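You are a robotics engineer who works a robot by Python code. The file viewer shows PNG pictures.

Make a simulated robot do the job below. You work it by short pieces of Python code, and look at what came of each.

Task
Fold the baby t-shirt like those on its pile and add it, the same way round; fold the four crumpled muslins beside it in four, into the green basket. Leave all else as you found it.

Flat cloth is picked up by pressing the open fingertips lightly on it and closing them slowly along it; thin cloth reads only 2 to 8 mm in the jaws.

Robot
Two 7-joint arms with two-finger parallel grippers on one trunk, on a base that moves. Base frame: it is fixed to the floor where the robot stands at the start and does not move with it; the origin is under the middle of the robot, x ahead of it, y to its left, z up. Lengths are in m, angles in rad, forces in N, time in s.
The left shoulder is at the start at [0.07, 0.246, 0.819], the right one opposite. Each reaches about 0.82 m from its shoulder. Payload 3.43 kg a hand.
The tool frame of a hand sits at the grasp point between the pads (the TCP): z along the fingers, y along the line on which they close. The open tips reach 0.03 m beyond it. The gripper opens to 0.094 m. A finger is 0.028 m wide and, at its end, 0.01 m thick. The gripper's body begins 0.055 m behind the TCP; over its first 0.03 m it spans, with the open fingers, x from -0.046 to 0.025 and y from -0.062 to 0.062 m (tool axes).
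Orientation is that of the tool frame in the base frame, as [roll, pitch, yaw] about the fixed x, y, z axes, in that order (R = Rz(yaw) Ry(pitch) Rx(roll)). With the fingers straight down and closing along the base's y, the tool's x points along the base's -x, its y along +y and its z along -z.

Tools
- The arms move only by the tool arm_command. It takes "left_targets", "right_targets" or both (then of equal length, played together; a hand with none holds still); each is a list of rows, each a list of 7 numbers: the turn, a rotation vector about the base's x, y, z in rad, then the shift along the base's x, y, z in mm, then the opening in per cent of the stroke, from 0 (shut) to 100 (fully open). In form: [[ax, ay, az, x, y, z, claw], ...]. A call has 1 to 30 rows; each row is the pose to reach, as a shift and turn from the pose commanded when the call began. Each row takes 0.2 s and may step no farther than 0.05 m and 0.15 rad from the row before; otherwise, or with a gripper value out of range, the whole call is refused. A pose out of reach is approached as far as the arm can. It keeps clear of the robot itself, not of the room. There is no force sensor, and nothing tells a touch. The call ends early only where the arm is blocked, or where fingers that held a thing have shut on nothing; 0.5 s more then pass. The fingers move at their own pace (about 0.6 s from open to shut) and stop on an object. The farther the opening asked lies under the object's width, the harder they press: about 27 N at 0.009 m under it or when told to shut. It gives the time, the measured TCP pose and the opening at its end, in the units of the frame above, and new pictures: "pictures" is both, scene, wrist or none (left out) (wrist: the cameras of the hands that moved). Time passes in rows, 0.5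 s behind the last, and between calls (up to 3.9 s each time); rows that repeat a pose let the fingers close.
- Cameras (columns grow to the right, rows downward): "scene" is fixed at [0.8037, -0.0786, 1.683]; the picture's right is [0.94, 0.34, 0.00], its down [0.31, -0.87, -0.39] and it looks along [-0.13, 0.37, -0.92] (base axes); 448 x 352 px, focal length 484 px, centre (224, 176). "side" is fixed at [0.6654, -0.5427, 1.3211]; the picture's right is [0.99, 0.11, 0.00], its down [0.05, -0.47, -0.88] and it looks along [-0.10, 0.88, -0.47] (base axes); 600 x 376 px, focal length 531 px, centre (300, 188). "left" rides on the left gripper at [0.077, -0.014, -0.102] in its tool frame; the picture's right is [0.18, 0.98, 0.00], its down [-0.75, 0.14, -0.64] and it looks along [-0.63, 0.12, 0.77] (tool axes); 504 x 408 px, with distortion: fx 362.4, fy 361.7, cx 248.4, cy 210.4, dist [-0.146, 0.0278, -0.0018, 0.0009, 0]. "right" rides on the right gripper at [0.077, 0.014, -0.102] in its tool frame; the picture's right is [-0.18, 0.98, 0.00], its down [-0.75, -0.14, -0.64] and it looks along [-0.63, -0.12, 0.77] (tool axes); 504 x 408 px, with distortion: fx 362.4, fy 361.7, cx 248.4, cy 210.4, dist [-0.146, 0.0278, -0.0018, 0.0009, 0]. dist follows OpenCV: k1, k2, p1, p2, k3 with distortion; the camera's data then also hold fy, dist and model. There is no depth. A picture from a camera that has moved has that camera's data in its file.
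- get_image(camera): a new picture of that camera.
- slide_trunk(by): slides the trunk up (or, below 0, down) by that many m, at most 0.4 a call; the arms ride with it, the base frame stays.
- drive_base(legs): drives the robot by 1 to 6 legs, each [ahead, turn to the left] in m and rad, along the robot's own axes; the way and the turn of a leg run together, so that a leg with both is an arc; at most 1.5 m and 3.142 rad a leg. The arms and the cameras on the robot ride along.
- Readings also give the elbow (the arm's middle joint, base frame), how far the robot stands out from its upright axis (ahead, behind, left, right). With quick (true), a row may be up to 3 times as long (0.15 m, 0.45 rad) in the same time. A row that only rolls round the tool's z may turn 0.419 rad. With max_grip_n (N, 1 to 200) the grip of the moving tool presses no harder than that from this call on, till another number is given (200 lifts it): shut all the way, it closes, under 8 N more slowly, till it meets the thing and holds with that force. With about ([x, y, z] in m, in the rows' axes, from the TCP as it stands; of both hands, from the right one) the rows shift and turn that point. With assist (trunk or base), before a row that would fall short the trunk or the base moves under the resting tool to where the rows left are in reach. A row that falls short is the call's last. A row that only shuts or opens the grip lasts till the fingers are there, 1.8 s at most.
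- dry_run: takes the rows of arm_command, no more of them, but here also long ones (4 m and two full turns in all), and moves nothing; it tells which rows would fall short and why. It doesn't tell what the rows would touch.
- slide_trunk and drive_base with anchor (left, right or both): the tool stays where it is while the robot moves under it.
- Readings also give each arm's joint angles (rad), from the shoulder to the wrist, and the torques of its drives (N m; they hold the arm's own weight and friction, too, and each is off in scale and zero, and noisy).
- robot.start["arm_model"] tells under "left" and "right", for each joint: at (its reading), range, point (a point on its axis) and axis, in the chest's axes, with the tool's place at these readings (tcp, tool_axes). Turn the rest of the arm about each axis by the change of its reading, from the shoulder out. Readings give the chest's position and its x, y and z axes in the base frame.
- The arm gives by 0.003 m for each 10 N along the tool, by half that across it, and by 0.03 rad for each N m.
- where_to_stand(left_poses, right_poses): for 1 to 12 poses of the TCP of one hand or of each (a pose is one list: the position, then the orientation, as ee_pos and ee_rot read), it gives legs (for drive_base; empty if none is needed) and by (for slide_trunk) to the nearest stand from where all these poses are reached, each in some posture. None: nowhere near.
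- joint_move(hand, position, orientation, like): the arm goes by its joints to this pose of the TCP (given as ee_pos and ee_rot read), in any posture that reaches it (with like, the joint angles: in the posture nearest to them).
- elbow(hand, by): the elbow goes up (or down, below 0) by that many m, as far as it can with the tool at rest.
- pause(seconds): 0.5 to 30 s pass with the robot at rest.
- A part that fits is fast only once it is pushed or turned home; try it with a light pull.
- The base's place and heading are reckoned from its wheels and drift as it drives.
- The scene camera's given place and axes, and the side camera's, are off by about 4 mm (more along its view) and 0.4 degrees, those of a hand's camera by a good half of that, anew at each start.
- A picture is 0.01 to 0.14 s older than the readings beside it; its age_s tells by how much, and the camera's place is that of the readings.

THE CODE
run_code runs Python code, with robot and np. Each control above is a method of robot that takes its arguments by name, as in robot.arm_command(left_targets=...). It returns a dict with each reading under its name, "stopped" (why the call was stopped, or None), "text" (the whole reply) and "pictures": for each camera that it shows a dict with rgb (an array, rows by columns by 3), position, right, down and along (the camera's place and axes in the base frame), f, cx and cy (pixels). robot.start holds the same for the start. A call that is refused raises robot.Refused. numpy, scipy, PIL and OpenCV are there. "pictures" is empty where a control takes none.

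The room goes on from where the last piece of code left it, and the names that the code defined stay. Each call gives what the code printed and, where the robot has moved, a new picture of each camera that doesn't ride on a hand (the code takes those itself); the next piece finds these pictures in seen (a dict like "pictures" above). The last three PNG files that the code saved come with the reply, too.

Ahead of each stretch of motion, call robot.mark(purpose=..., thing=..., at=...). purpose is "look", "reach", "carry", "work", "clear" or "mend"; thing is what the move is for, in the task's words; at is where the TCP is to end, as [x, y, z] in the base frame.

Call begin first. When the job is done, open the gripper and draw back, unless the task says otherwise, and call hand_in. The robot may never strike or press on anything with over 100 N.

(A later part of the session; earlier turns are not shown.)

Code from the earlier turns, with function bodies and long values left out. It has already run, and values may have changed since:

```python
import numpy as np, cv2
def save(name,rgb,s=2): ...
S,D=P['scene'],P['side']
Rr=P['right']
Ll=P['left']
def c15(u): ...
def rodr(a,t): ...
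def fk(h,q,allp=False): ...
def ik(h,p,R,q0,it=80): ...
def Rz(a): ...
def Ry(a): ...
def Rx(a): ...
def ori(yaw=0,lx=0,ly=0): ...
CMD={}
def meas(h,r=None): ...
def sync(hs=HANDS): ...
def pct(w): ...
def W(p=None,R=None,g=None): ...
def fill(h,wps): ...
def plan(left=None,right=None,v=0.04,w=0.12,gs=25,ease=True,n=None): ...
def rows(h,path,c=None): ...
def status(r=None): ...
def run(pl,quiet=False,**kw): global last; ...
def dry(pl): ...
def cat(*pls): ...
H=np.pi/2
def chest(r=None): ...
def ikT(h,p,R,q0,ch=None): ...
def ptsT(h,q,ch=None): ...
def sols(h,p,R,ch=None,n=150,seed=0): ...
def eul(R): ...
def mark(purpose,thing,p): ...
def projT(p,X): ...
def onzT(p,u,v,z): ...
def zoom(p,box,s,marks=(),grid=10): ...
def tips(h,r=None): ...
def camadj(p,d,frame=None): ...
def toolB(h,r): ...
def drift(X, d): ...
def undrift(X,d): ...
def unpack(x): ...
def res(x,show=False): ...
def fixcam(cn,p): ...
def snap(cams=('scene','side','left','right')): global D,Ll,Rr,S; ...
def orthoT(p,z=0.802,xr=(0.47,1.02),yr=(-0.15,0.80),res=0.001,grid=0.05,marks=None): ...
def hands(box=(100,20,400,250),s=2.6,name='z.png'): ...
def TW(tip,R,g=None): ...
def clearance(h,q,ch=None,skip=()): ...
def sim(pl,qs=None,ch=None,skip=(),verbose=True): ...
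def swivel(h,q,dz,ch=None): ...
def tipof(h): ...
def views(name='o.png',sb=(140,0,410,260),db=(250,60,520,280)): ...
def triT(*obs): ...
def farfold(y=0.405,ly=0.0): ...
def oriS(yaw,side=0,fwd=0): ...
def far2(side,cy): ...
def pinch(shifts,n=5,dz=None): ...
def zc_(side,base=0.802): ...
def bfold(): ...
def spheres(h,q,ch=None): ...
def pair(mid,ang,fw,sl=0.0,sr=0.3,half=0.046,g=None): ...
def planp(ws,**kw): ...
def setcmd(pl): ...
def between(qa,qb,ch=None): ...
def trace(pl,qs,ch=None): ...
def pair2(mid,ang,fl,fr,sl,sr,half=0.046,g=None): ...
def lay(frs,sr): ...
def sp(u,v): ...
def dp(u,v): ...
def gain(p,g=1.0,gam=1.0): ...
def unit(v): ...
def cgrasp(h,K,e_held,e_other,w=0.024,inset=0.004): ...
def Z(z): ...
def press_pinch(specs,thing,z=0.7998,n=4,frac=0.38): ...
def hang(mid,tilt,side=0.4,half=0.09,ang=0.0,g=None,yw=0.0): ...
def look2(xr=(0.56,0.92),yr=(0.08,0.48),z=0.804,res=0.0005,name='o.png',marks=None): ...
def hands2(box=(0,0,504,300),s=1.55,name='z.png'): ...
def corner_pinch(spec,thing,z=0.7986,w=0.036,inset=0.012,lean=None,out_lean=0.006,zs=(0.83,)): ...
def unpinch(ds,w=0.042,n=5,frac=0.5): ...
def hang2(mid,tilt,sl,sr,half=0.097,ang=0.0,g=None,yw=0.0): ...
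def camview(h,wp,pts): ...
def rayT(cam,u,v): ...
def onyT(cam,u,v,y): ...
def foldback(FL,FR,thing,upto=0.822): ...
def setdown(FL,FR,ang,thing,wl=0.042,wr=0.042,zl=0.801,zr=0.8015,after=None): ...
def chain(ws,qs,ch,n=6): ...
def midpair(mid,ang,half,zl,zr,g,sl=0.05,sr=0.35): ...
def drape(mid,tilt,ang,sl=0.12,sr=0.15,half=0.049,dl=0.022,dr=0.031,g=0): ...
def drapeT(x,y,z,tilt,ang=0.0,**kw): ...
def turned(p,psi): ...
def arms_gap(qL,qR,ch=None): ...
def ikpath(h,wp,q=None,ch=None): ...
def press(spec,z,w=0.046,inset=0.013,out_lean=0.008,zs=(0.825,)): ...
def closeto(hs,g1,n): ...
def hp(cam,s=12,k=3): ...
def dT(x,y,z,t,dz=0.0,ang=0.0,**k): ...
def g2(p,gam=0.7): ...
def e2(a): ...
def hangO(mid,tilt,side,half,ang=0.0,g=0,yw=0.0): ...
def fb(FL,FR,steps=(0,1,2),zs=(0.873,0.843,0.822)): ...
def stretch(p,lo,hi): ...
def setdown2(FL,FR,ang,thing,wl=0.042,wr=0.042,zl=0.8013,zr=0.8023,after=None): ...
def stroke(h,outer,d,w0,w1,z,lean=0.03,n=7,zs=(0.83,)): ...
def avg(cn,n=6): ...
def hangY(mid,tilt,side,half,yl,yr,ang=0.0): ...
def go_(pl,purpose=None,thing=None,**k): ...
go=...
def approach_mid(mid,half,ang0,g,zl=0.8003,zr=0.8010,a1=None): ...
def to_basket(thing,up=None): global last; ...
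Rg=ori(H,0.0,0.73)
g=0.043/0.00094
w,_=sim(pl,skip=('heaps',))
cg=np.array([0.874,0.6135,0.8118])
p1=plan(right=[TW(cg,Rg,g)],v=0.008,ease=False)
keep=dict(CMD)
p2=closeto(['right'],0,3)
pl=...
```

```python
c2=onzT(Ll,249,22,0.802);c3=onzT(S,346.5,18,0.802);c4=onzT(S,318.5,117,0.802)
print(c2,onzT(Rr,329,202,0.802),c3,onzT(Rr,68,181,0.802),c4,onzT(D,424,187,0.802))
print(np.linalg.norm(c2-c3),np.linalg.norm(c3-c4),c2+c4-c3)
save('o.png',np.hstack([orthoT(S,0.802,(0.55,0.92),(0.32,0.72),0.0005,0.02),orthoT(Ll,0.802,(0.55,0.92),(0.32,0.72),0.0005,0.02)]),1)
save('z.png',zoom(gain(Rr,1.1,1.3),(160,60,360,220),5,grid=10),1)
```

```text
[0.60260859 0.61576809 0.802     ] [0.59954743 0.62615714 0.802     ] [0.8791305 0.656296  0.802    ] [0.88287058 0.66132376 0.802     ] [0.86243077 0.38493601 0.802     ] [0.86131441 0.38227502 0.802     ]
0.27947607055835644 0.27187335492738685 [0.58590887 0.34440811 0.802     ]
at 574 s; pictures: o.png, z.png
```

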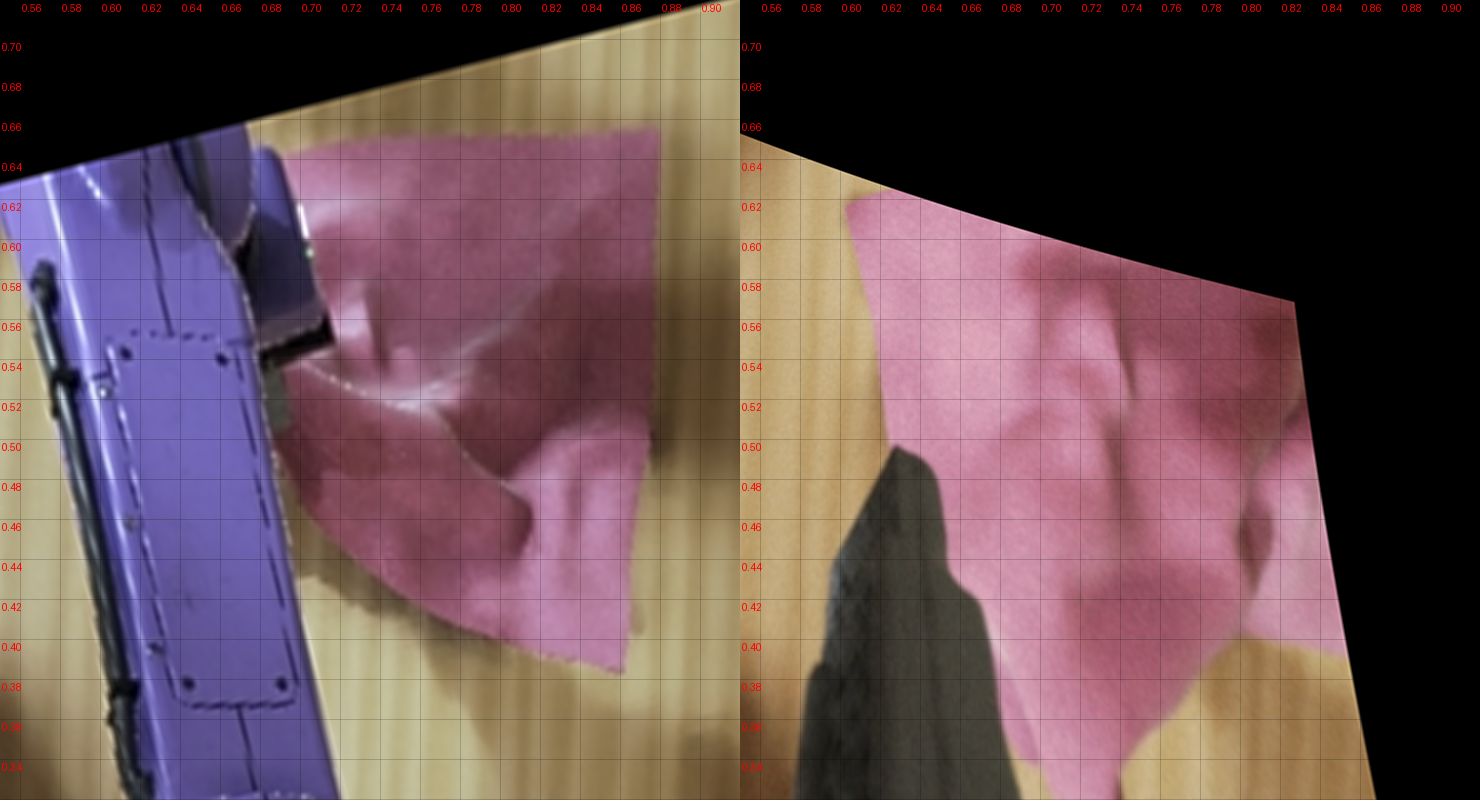

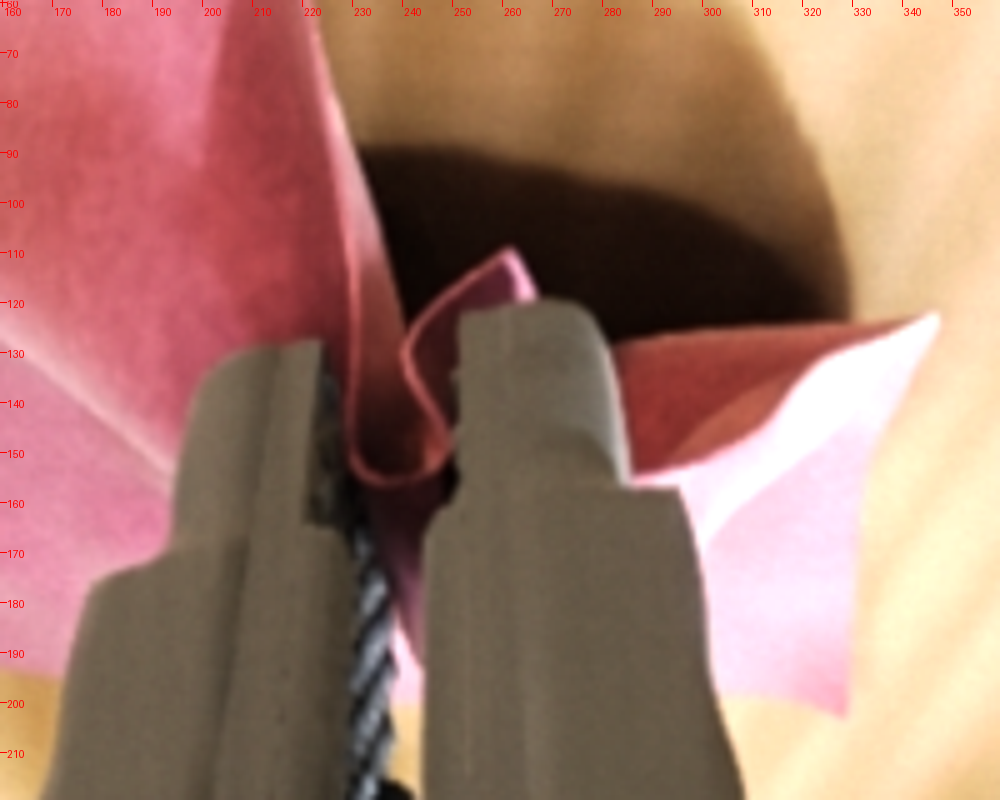

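```python
ds=unit([0.99,0.15,0]);Rs=ori(H+0.15,-0.004,0.05);F=np.array([0.632,0.364,0])
gl=0.039/0.00094;RLh=ori(-H-1.4,0.02,0)
p1=plan(right=[TW((0.662,0.398,0.86),ori(H+0.2,0.04,0.22),0),TW(F+[0.004,0.003,0.812],Rs,0)],left=[TW((0.60,0.605,0.92),ori(-H-1.0,0.05,-0.03),gl),TW((0.615,0.585,0.86),RLh,gl)],v=0.025)
keep=dict(CMD);setcmd(p1)
p2=plan(right=[TW(F+Z(0.8005),Rs,0)],v=0.007,ease=False);setcmd(p2)
p3=unpinch({'right':ds},w=0.046);setcmd(p3)
tr=tipof('right');RRh=ori(H+1.45,0.0,0.0)
p4=plan(right=[TW(tr+Z(0.015),Rs),TW((0.605,0.378,0.85),RRh,gl)],v=0.03,w=0.14)
CMD.update(keep)
sim(p1,skip=('heaps',));sim(cat({'right':p1['right']},p2,p3,p4),skip=('heaps',))
go(p1,'carry','pink muslin',h='right',skip=('heaps',))
go(cat(p2,p3,p4),'work','pink muslin',h='right',skip=('heaps',))
snap();hands2(box=(0,0,504,330))
save('o.png',np.hstack([orthoT(gain(Rr,1,1.2),0.802,(0.55,0.72),(0.29,0.47),0.00022,0.01),orthoT(gain(Ll,1.1,1.2),0.802,(0.55,0.72),(0.49,0.67),0.00022,0.01)]),1)
```

```text
left end q [ 1.94  0.69  1.18  2.03 -0.93 -1.56 -1.66] max ik err 0.0 elbow [0.37 0.81 1.16] clear (0.088, 'shelf', 'cam', 6)
right end q [ 1.41  0.82  1.56  2.26 -1.18 -1.81  0.69] max ik err 0.0002 elbow [0.7  0.03 1.05] clear (0.091, 'pile', 'elbow', 8)
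between arms (0.103, 'body', 'box', 8)
right end q [ 1.38  0.7   1.71  2.28 -0.98 -2.06 -0.35] max ik err 0.0002 elbow [0.71 0.06 1.04] clear (0.082, 'table', 'body', 10)
left end q [ 1.94  0.69  1.18  2.03 -0.93 -1.56 -1.66] max ik err 0.0 elbow [0.37 0.81 1.16] clear (0.088, 'shelf', 'cam', 6)
right end q [ 1.41  0.82  1.56  2.26 -1.18 -1.81  0.69] max ik err 0.0002 elbow [0.7  0.03 1.05] clear (0.091, 'pile', 'elbow', 8)
between arms (0.103, 'body', 'box', 8)
left T [0.6143 0.5843 0.8896] err mm [-0.1 -0.7 -0.4] rot err 0.007 w 0.0403 q [ 1.96  0.69  1.17  2.03 -0.93 -1.55 -1.67] elb [0.37 0.81 1.16]
right T [0.6358 0.3648 0.8414] err mm [-0.3 -0.7 -0.6] rot err 0.005 w 0.009 q [ 1.44  0.82  1.54  2.26 -1.17 -1.79  0.69] elb [0.7  0.03 1.05]
chest [0.263 0.314 1.078] t 576.8 stopped None
right end q [ 1.4   0.7   1.69  2.28 -0.97 -2.04 -0.36] max ik err 0.0001 elbow [0.71 0.06 1.04] clear (0.082, 'table', 'body', 1)
left T [0.6143 0.5843 0.8897] err mm [-0.1 -0.7 -0.3] rot err 0.006 w 0.0403 q [ 1.94  0.7   1.19  2.03 -0.93 -1.57 -1.66] elb [0.37 0.81 1.16]
right T [0.6042 0.3772 0.8792] err mm [-0.8 -0.8 -0.8] rot err 0.003 w 0.0397 q [ 1.4   0.7   1.69  2.28 -0.97 -2.05 -0.36] elb [0.71 0.06 1.04]
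chest [0.263 0.314 1.078] t 581.2 stopped None
at 581 s; pictures: scene, side, z.png, o.png
```

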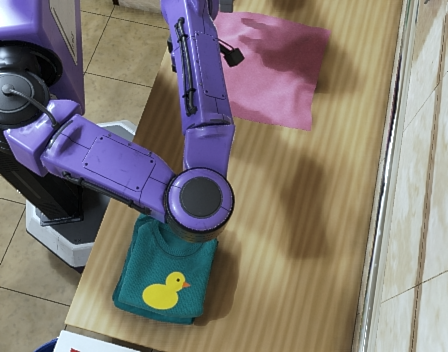

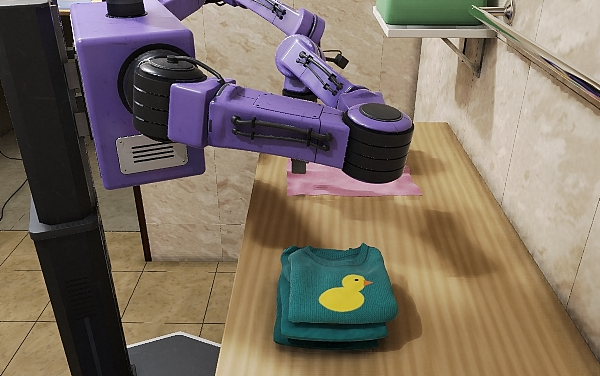

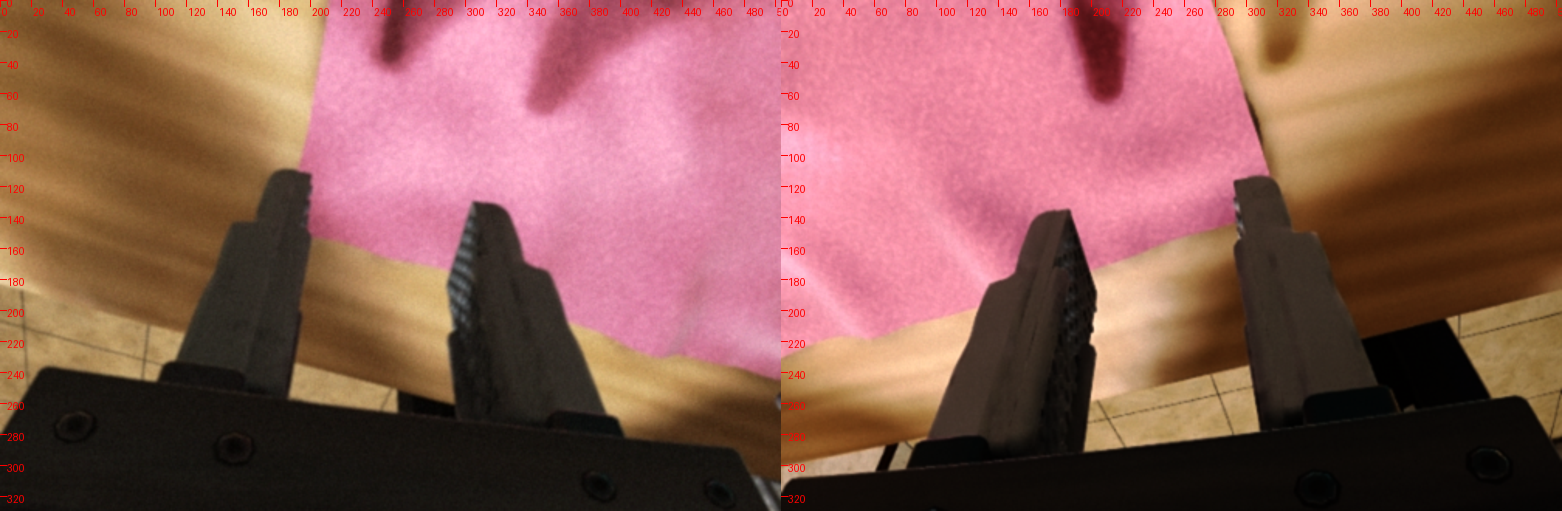

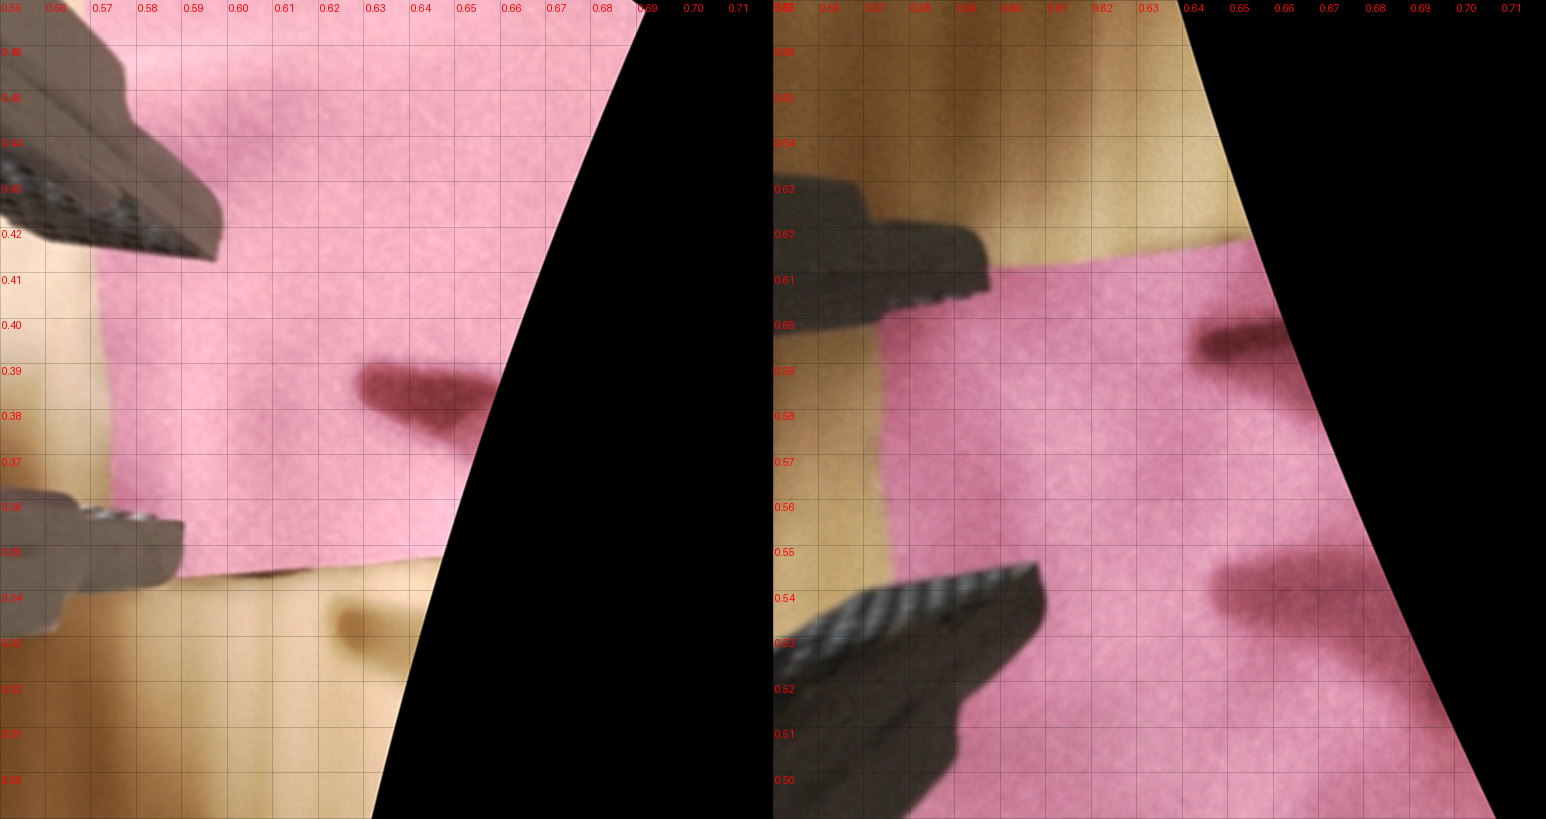

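```python
w=0.039;g=w/0.00094
cR=np.array([0.582,0.3735,0]);cL=np.array([0.5815,0.5765,0])
RRc=ori(H+H+0.0,0.0,-0.008);RLc=ori(-H-H+0.03,0.0,0.008)
p1=plan(left=[TW(cL+[0.005,0,0.825],RLc,g),TW(cL+Z(0.807),RLc,g)],right=[TW(cR+[0.003,0,0.822],RRc,g),TW(cR+Z(0.807),RRc,g)],v=0.022)
keep=dict(CMD);setcmd(p1)
p2=plan(left=[TW(cL+Z(0.798),RLc)],right=[TW(cR+Z(0.7984),RRc)],v=0.005,ease=False);setcmd(p2)
p3=pinch({'left':np.array([0,-0.42*w,0]),'right':np.array([0,0.42*w,0])},n=8);CMD.update(keep)
print([round(x[2],1) for x in p3['left']],[round(x[0][1],4) for x in p3['left']])
go(cat(p1,p2,p3),'reach','pink muslin',skip=('heaps',))
snap();hands2(box=(60,0,440,280),s=2.2)
```

```text
[np.float64(41.5), np.float64(36.3), np.float64(31.1), np.float64(25.9), np.float64(20.7), np.float64(15.6), np.float64(10.4), np.float64(5.2), np.float64(0.0)] [np.float64(0.5742), np.float64(0.5722), np.float64(0.5701), np.float64(0.5681), np.float64(0.566), np.float64(0.564), np.float64(0.5619), np.float64(0.5599), np.float64(0.5599)]
left end q [ 1.82  0.67  1.14  2.13 -1.12 -1.48 -1.68] max ik err 0.0 elbow [0.39 0.81 1.13] clear (0.081, 'table', 'body', 5)
right end q [ 1.26  0.62  1.64  2.26 -1.16 -2.02 -0.44] max ik err 0.0 elbow [0.7  0.08 1.  ] clear (0.05, 'pile', 'elbow', 5)
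between arms (0.039, 'body', 'body', 13)
left T [0.5808 0.5598 0.831 ] err mm [-0.7 -0.   3. ] rot err 0.01 w 0.0067 q [ 1.83  0.67  1.14  2.13 -1.12 -1.48 -1.68] elb [0.39 0.81 1.13]
right T [0.5811 0.3891 0.8317] err mm [-0.9 -1.   3.3] rot err 0.004 w 0.0019 q [ 1.26  0.62  1.65  2.26 -1.15 -2.03 -0.44] elb [0.7  0.08 1.  ]
chest [0.262 0.314 1.078] t 589.1 stopped None
at 589 s; pictures: scene, side, z.png
```

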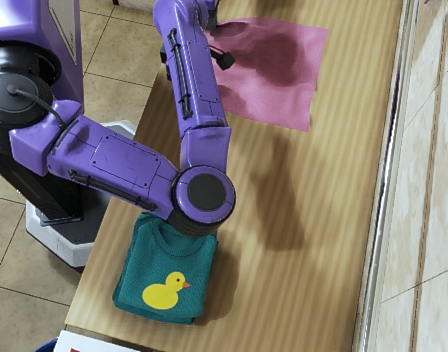

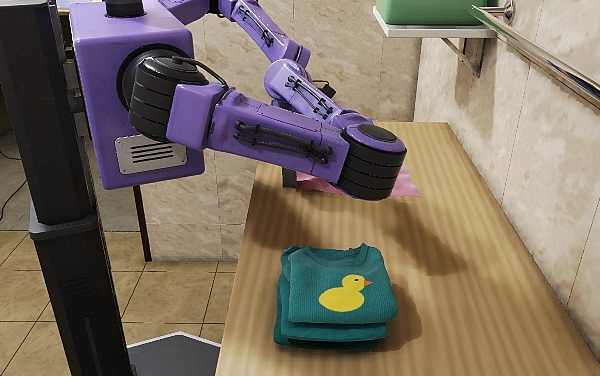

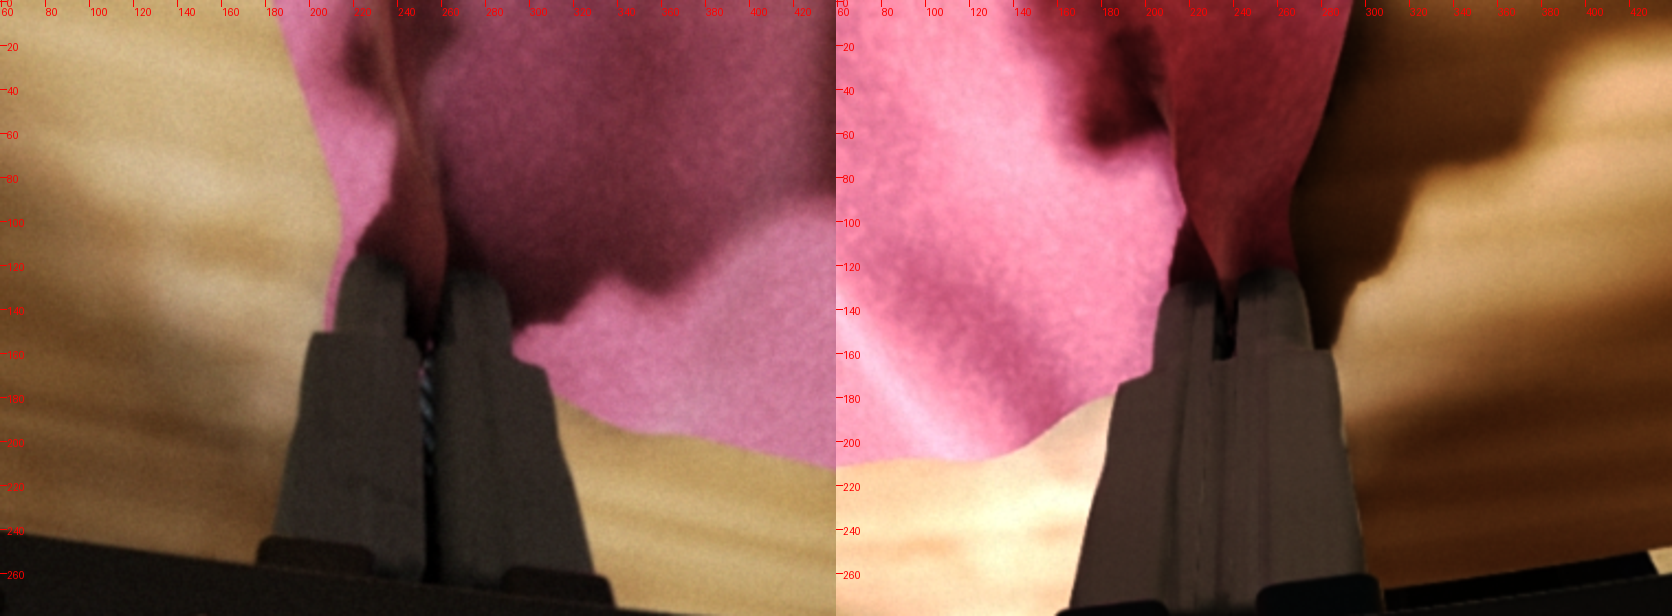

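```python
OFF=dict(l=0.78,r=0.8)
c,Rc=chest();psi=np.arctan2(Rc[1,0],Rc[0,0])-0.015;c0=c*[1,1,0]
mid=turned((0.655,0.274,1.095),psi)
ws=[hangO((0.586,0.473,0.835),0.02,0.03,0.0855,ang=0.01,yw=0.73),hangO((0.615,0.455,0.95),0.17,0.2,0.086,ang=0.18,yw=0.35),hangO(mid,0.33,0.33,0.086,ang=psi,yw=0.0)]
go(planp(ws,v=0.034),'carry','pink muslin',skip=('heaps',))
mark('carry','pink muslin',c0+Rz(-psi)@(CMD['left'][0]-c0))
last=robot.drive_base(legs=[[0,-round(float(psi),3)]]);print(last['stopped']);sync();status()
c,Rc=chest();print('heading',np.arctan2(Rc[1,0],Rc[0,0]),tipof('left'),tipof('right'),CMD['left'][2],CMD['right'][2])
snap();views('o.png',sb=(140,0,410,260),db=(220,0,490,250));hands2(box=(0,0,504,330))
```

```text
left end q [ 2.46  0.77  1.37  2.11 -0.61 -1.45 -0.67] max ik err 0.0 elbow [0.29 0.79 1.25] clear (0.105, 'table', 'body', 0)
right end q [ 1.72  1.01  2.15  2.22 -0.59 -2.04 -0.43] max ik err 0.0 elbow [ 0.67 -0.03  1.12] clear (0.062, 'pile', 'elbow', 0)
between arms (0.044, 'body', 'body', 0)
left T [0.5949 0.512  1.122 ] err mm [-0.1 -0.8  0.2] rot err 0.007 w 0.0019 q [ 2.47  0.77  1.37  2.12 -0.61 -1.44 -0.68] elb [0.29 0.79 1.25]
right T [0.6676 0.3355 1.1212] err mm [-0.8 -0.4 -0.6] rot err 0.005 w 0.0019 q [ 1.73  1.02  2.15  2.22 -0.58 -2.03 -0.43] elb [ 0.67 -0.03  1.12]
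chest [0.263 0.314 1.079] t 592.1 stopped None
None
left T [0.6443 0.3733 1.1214] err mm [0. 0. 0.] rot err 0.0 w 0.0019 q [ 2.47  0.78  1.37  2.12 -0.61 -1.44 -0.68] elb [0.47 0.75 1.25]
right T [0.6464 0.182  1.1207] err mm [0. 0. 0.] rot err 0.0 w 0.0019 q [ 1.73  1.02  2.14  2.22 -0.59 -2.03 -0.43] elb [ 0.51 -0.16  1.12]
chest [0.263 0.314 1.079] t 594.1 stopped None
heading 0.02456055018200457 [0.65340849 0.36356607 1.09452666] [0.65548702 0.19186542 1.09385648] 0.0 0.0
at 594 s; pictures: scene, side, o.png, z.png
```

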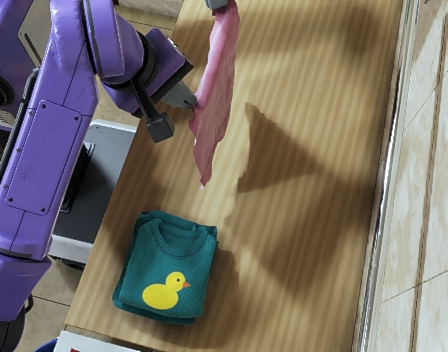

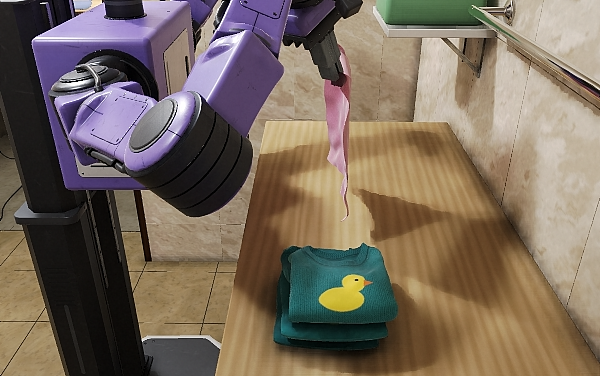

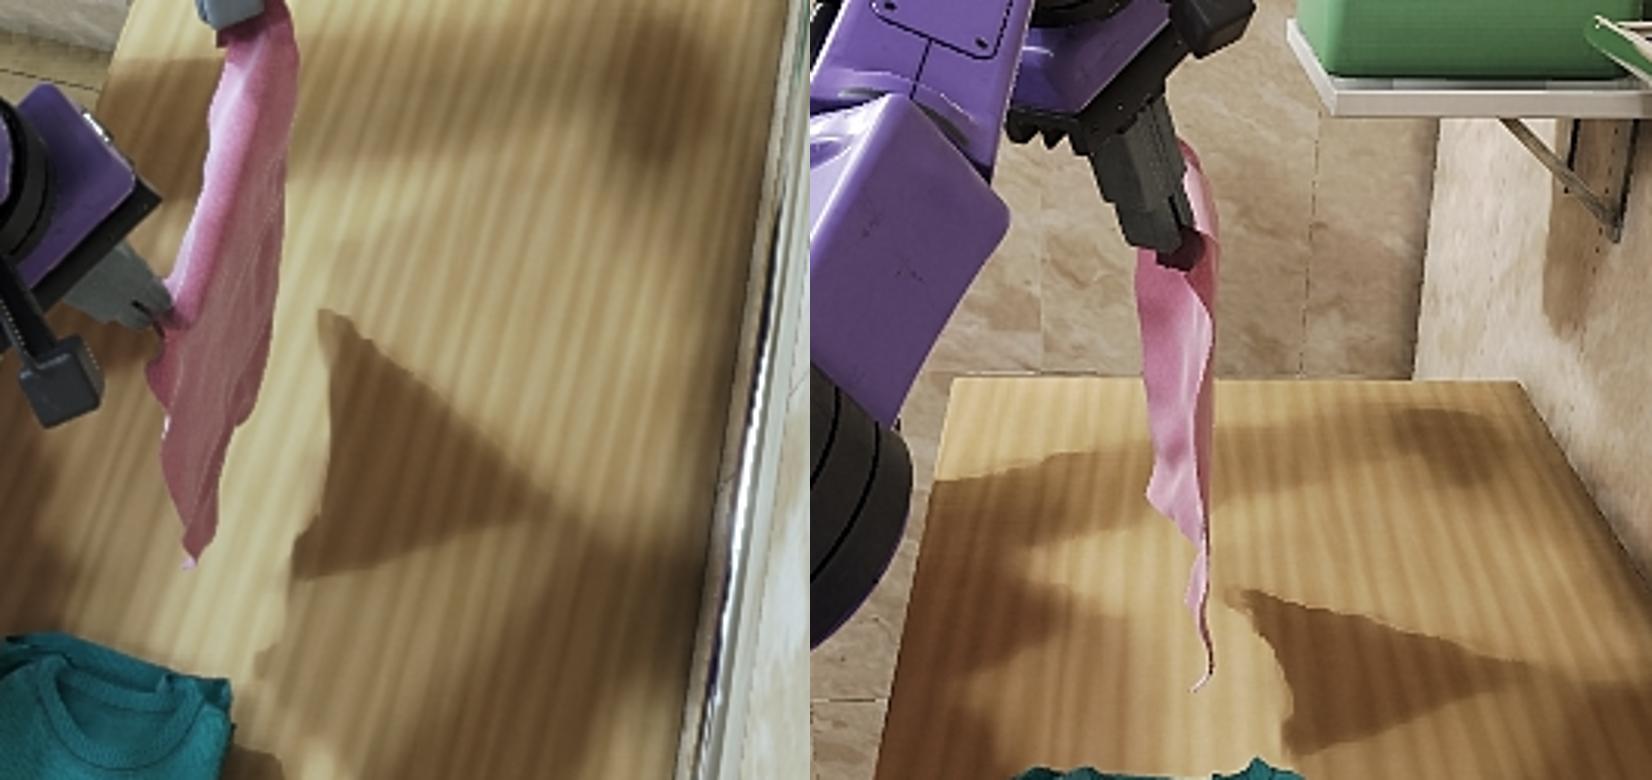

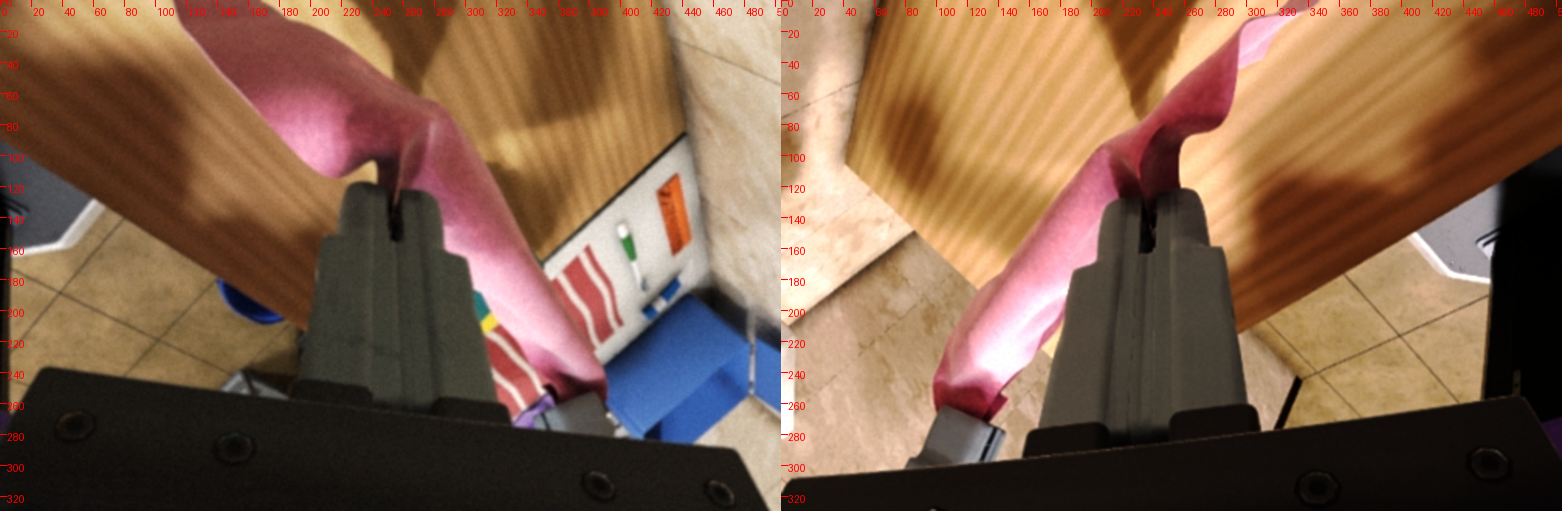

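```python
print(triT((S,203,189),(D,343,221)))
ym=0.28
ws=[hangY((0.642,ym,1.036),0.33,0.3,0.086,0.75,0.78),hangY((0.705,ym,1.006),0.38,0.2,0.0865,0.7,0.75),hangY((0.775,ym,0.953),0.45,0.1,0.087,0.7,0.78),hangY((0.84,ym,0.885),0.52,0.08,0.087,0.8,0.88)]
pl=planp(ws,v=0.026);w,_=sim(pl,verbose=False);print(w)
if w>0.015:
    go(pl,'work','pink muslin')
    snap();views('o.png',sb=(140,0,410,260),db=(250,60,520,280));hands2(box=(0,0,504,330));look2(name='l.png')
```

```text
(array([0.6791, 0.1495, 0.861 ]), [0.0019, 0.0019])
0.023
left end q [ 2.04  0.41  1.04  1.77 -1.43 -1.12 -0.67] max ik err 0.0 elbow [0.58 0.66 1.19] clear (0.023, 'shelf', 'cam', 9)
right end q [ 1.25  0.78  1.92  1.93 -1.63 -1.74 -0.83] max ik err 0.0 elbow [ 0.56 -0.11  1.02] clear (0.066, 'pile', 'elbow', 13)
between arms (0.059, 'body', 'body', 13)
left T [0.8246 0.369  0.9113] err mm [-0.5 -0.4  0.3] rot err 0.005 w 0.0019 q [ 2.04  0.41  1.04  1.78 -1.42 -1.12 -0.67] elb [0.58 0.66 1.19]
right T [0.8245 0.1917 0.9112] err mm [-0.6  1.1  0.2] rot err 0.004 w 0.0019 q [ 1.26  0.78  1.91  1.93 -1.63 -1.74 -0.83] elb [ 0.56 -0.11  1.02]
chest [0.263 0.314 1.079] t 598.3 stopped None
at 598 s; pictures: scene, side, o.png, z.png, l.png
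```

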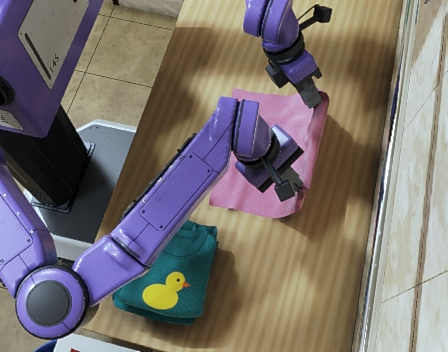

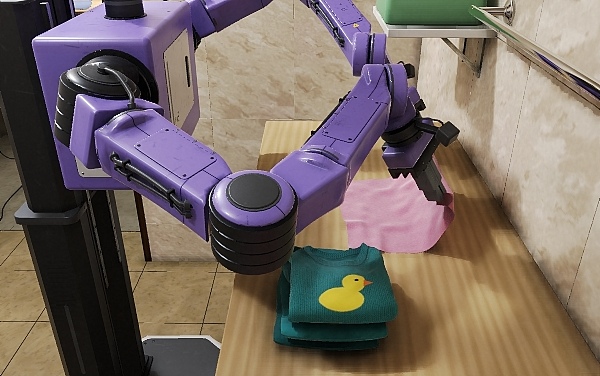

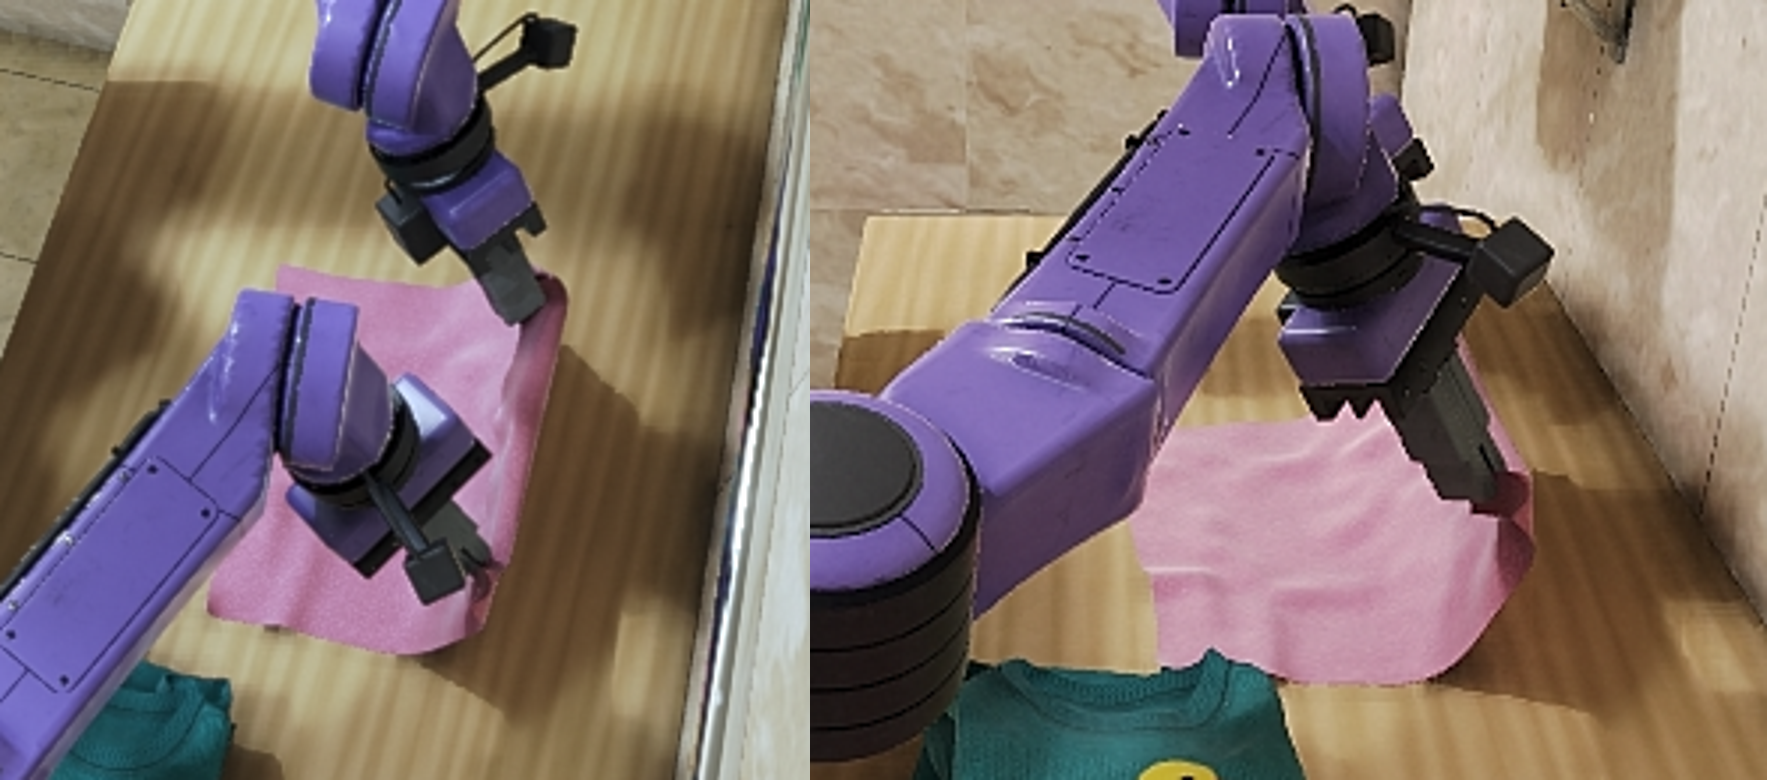

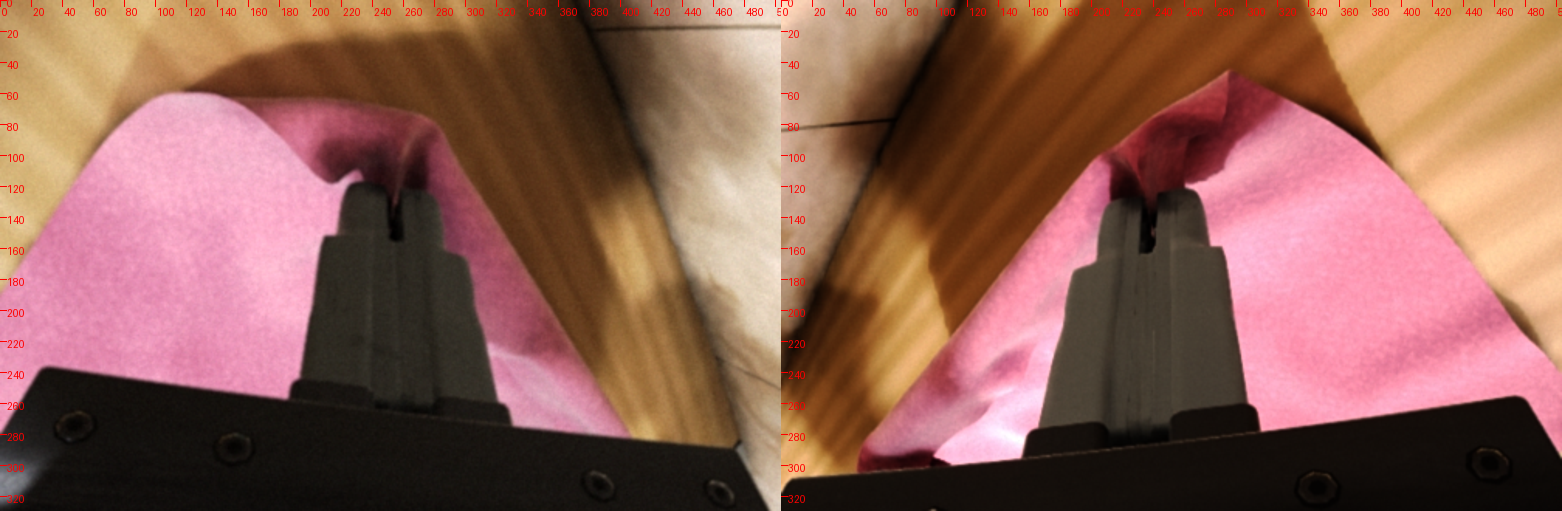

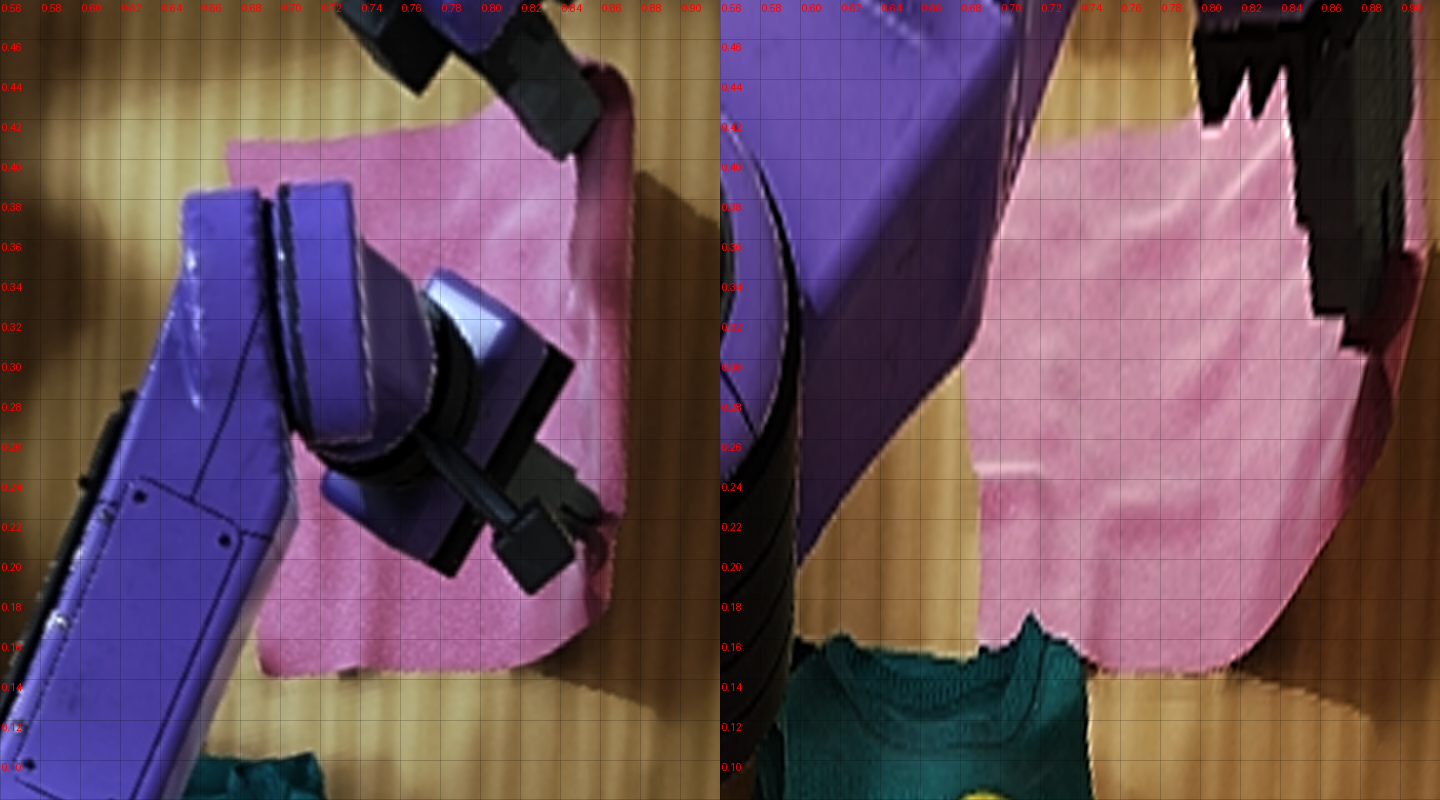

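```python
ymf=0.277
ws=[hangY((0.79,0.28,0.866),0.36,0.06,0.087,1.0,1.05,ang=0.02),hangY((0.746,0.279,0.84),0.15,0.03,0.0865,1.25,1.3,ang=0.045),hangY((0.717,ymf,0.821),0.0,0.02,0.0865,1.45,1.5,ang=0.06),hangY((0.706,ymf,0.812),0.0,0.02,0.0865,1.52,1.56,ang=0.065)]
pl=planp(ws,v=0.02);go(pl,'work','pink muslin')
snap();hands2(box=(0,0,504,330));look2(xr=(0.62,0.92),yr=(0.08,0.46),name='l.png')
save('o.png',np.hstack([orthoT(hp(Ll),0.804,(0.65,0.8),(0.27,0.45),0.00025,0.01),orthoT(hp(Rr),0.804,(0.65,0.8),(0.11,0.29),0.00025,0.01)]),1)
```

```text
left end q [ 1.89  0.41  1.1   1.85 -0.97 -1.37 -1.33] max ik err 0.0 elbow [0.59 0.66 1.15] clear (0.048, 'shelf', 'fore', 0)
right end q [ 1.22  0.79  1.82  1.98 -1.12 -2.02 -1.35] max ik err 0.0 elbow [ 0.56 -0.11  1.01] clear (0.032, 'pile', 'body', 9)
between arms (0.042, 'body', 'body', 6)
left T [0.7005 0.364  0.8422] err mm [0.1 0.  0.2] rot err 0.003 w 0.0019 q [ 1.9   0.42  1.1   1.86 -0.97 -1.37 -1.34] elb [0.59 0.66 1.15]
right T [0.7117 0.1909 0.8418] err mm [ 0.   0.8 -0.2] rot err 0.003 w 0.0019 q [ 1.23  0.79  1.81  1.98 -1.12 -2.01 -1.35] elb [ 0.56 -0.11  1.01]
chest [0.263 0.314 1.079] t 601.0 stopped None
at 601 s; pictures: scene, side, z.png, l.png, o.png
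```

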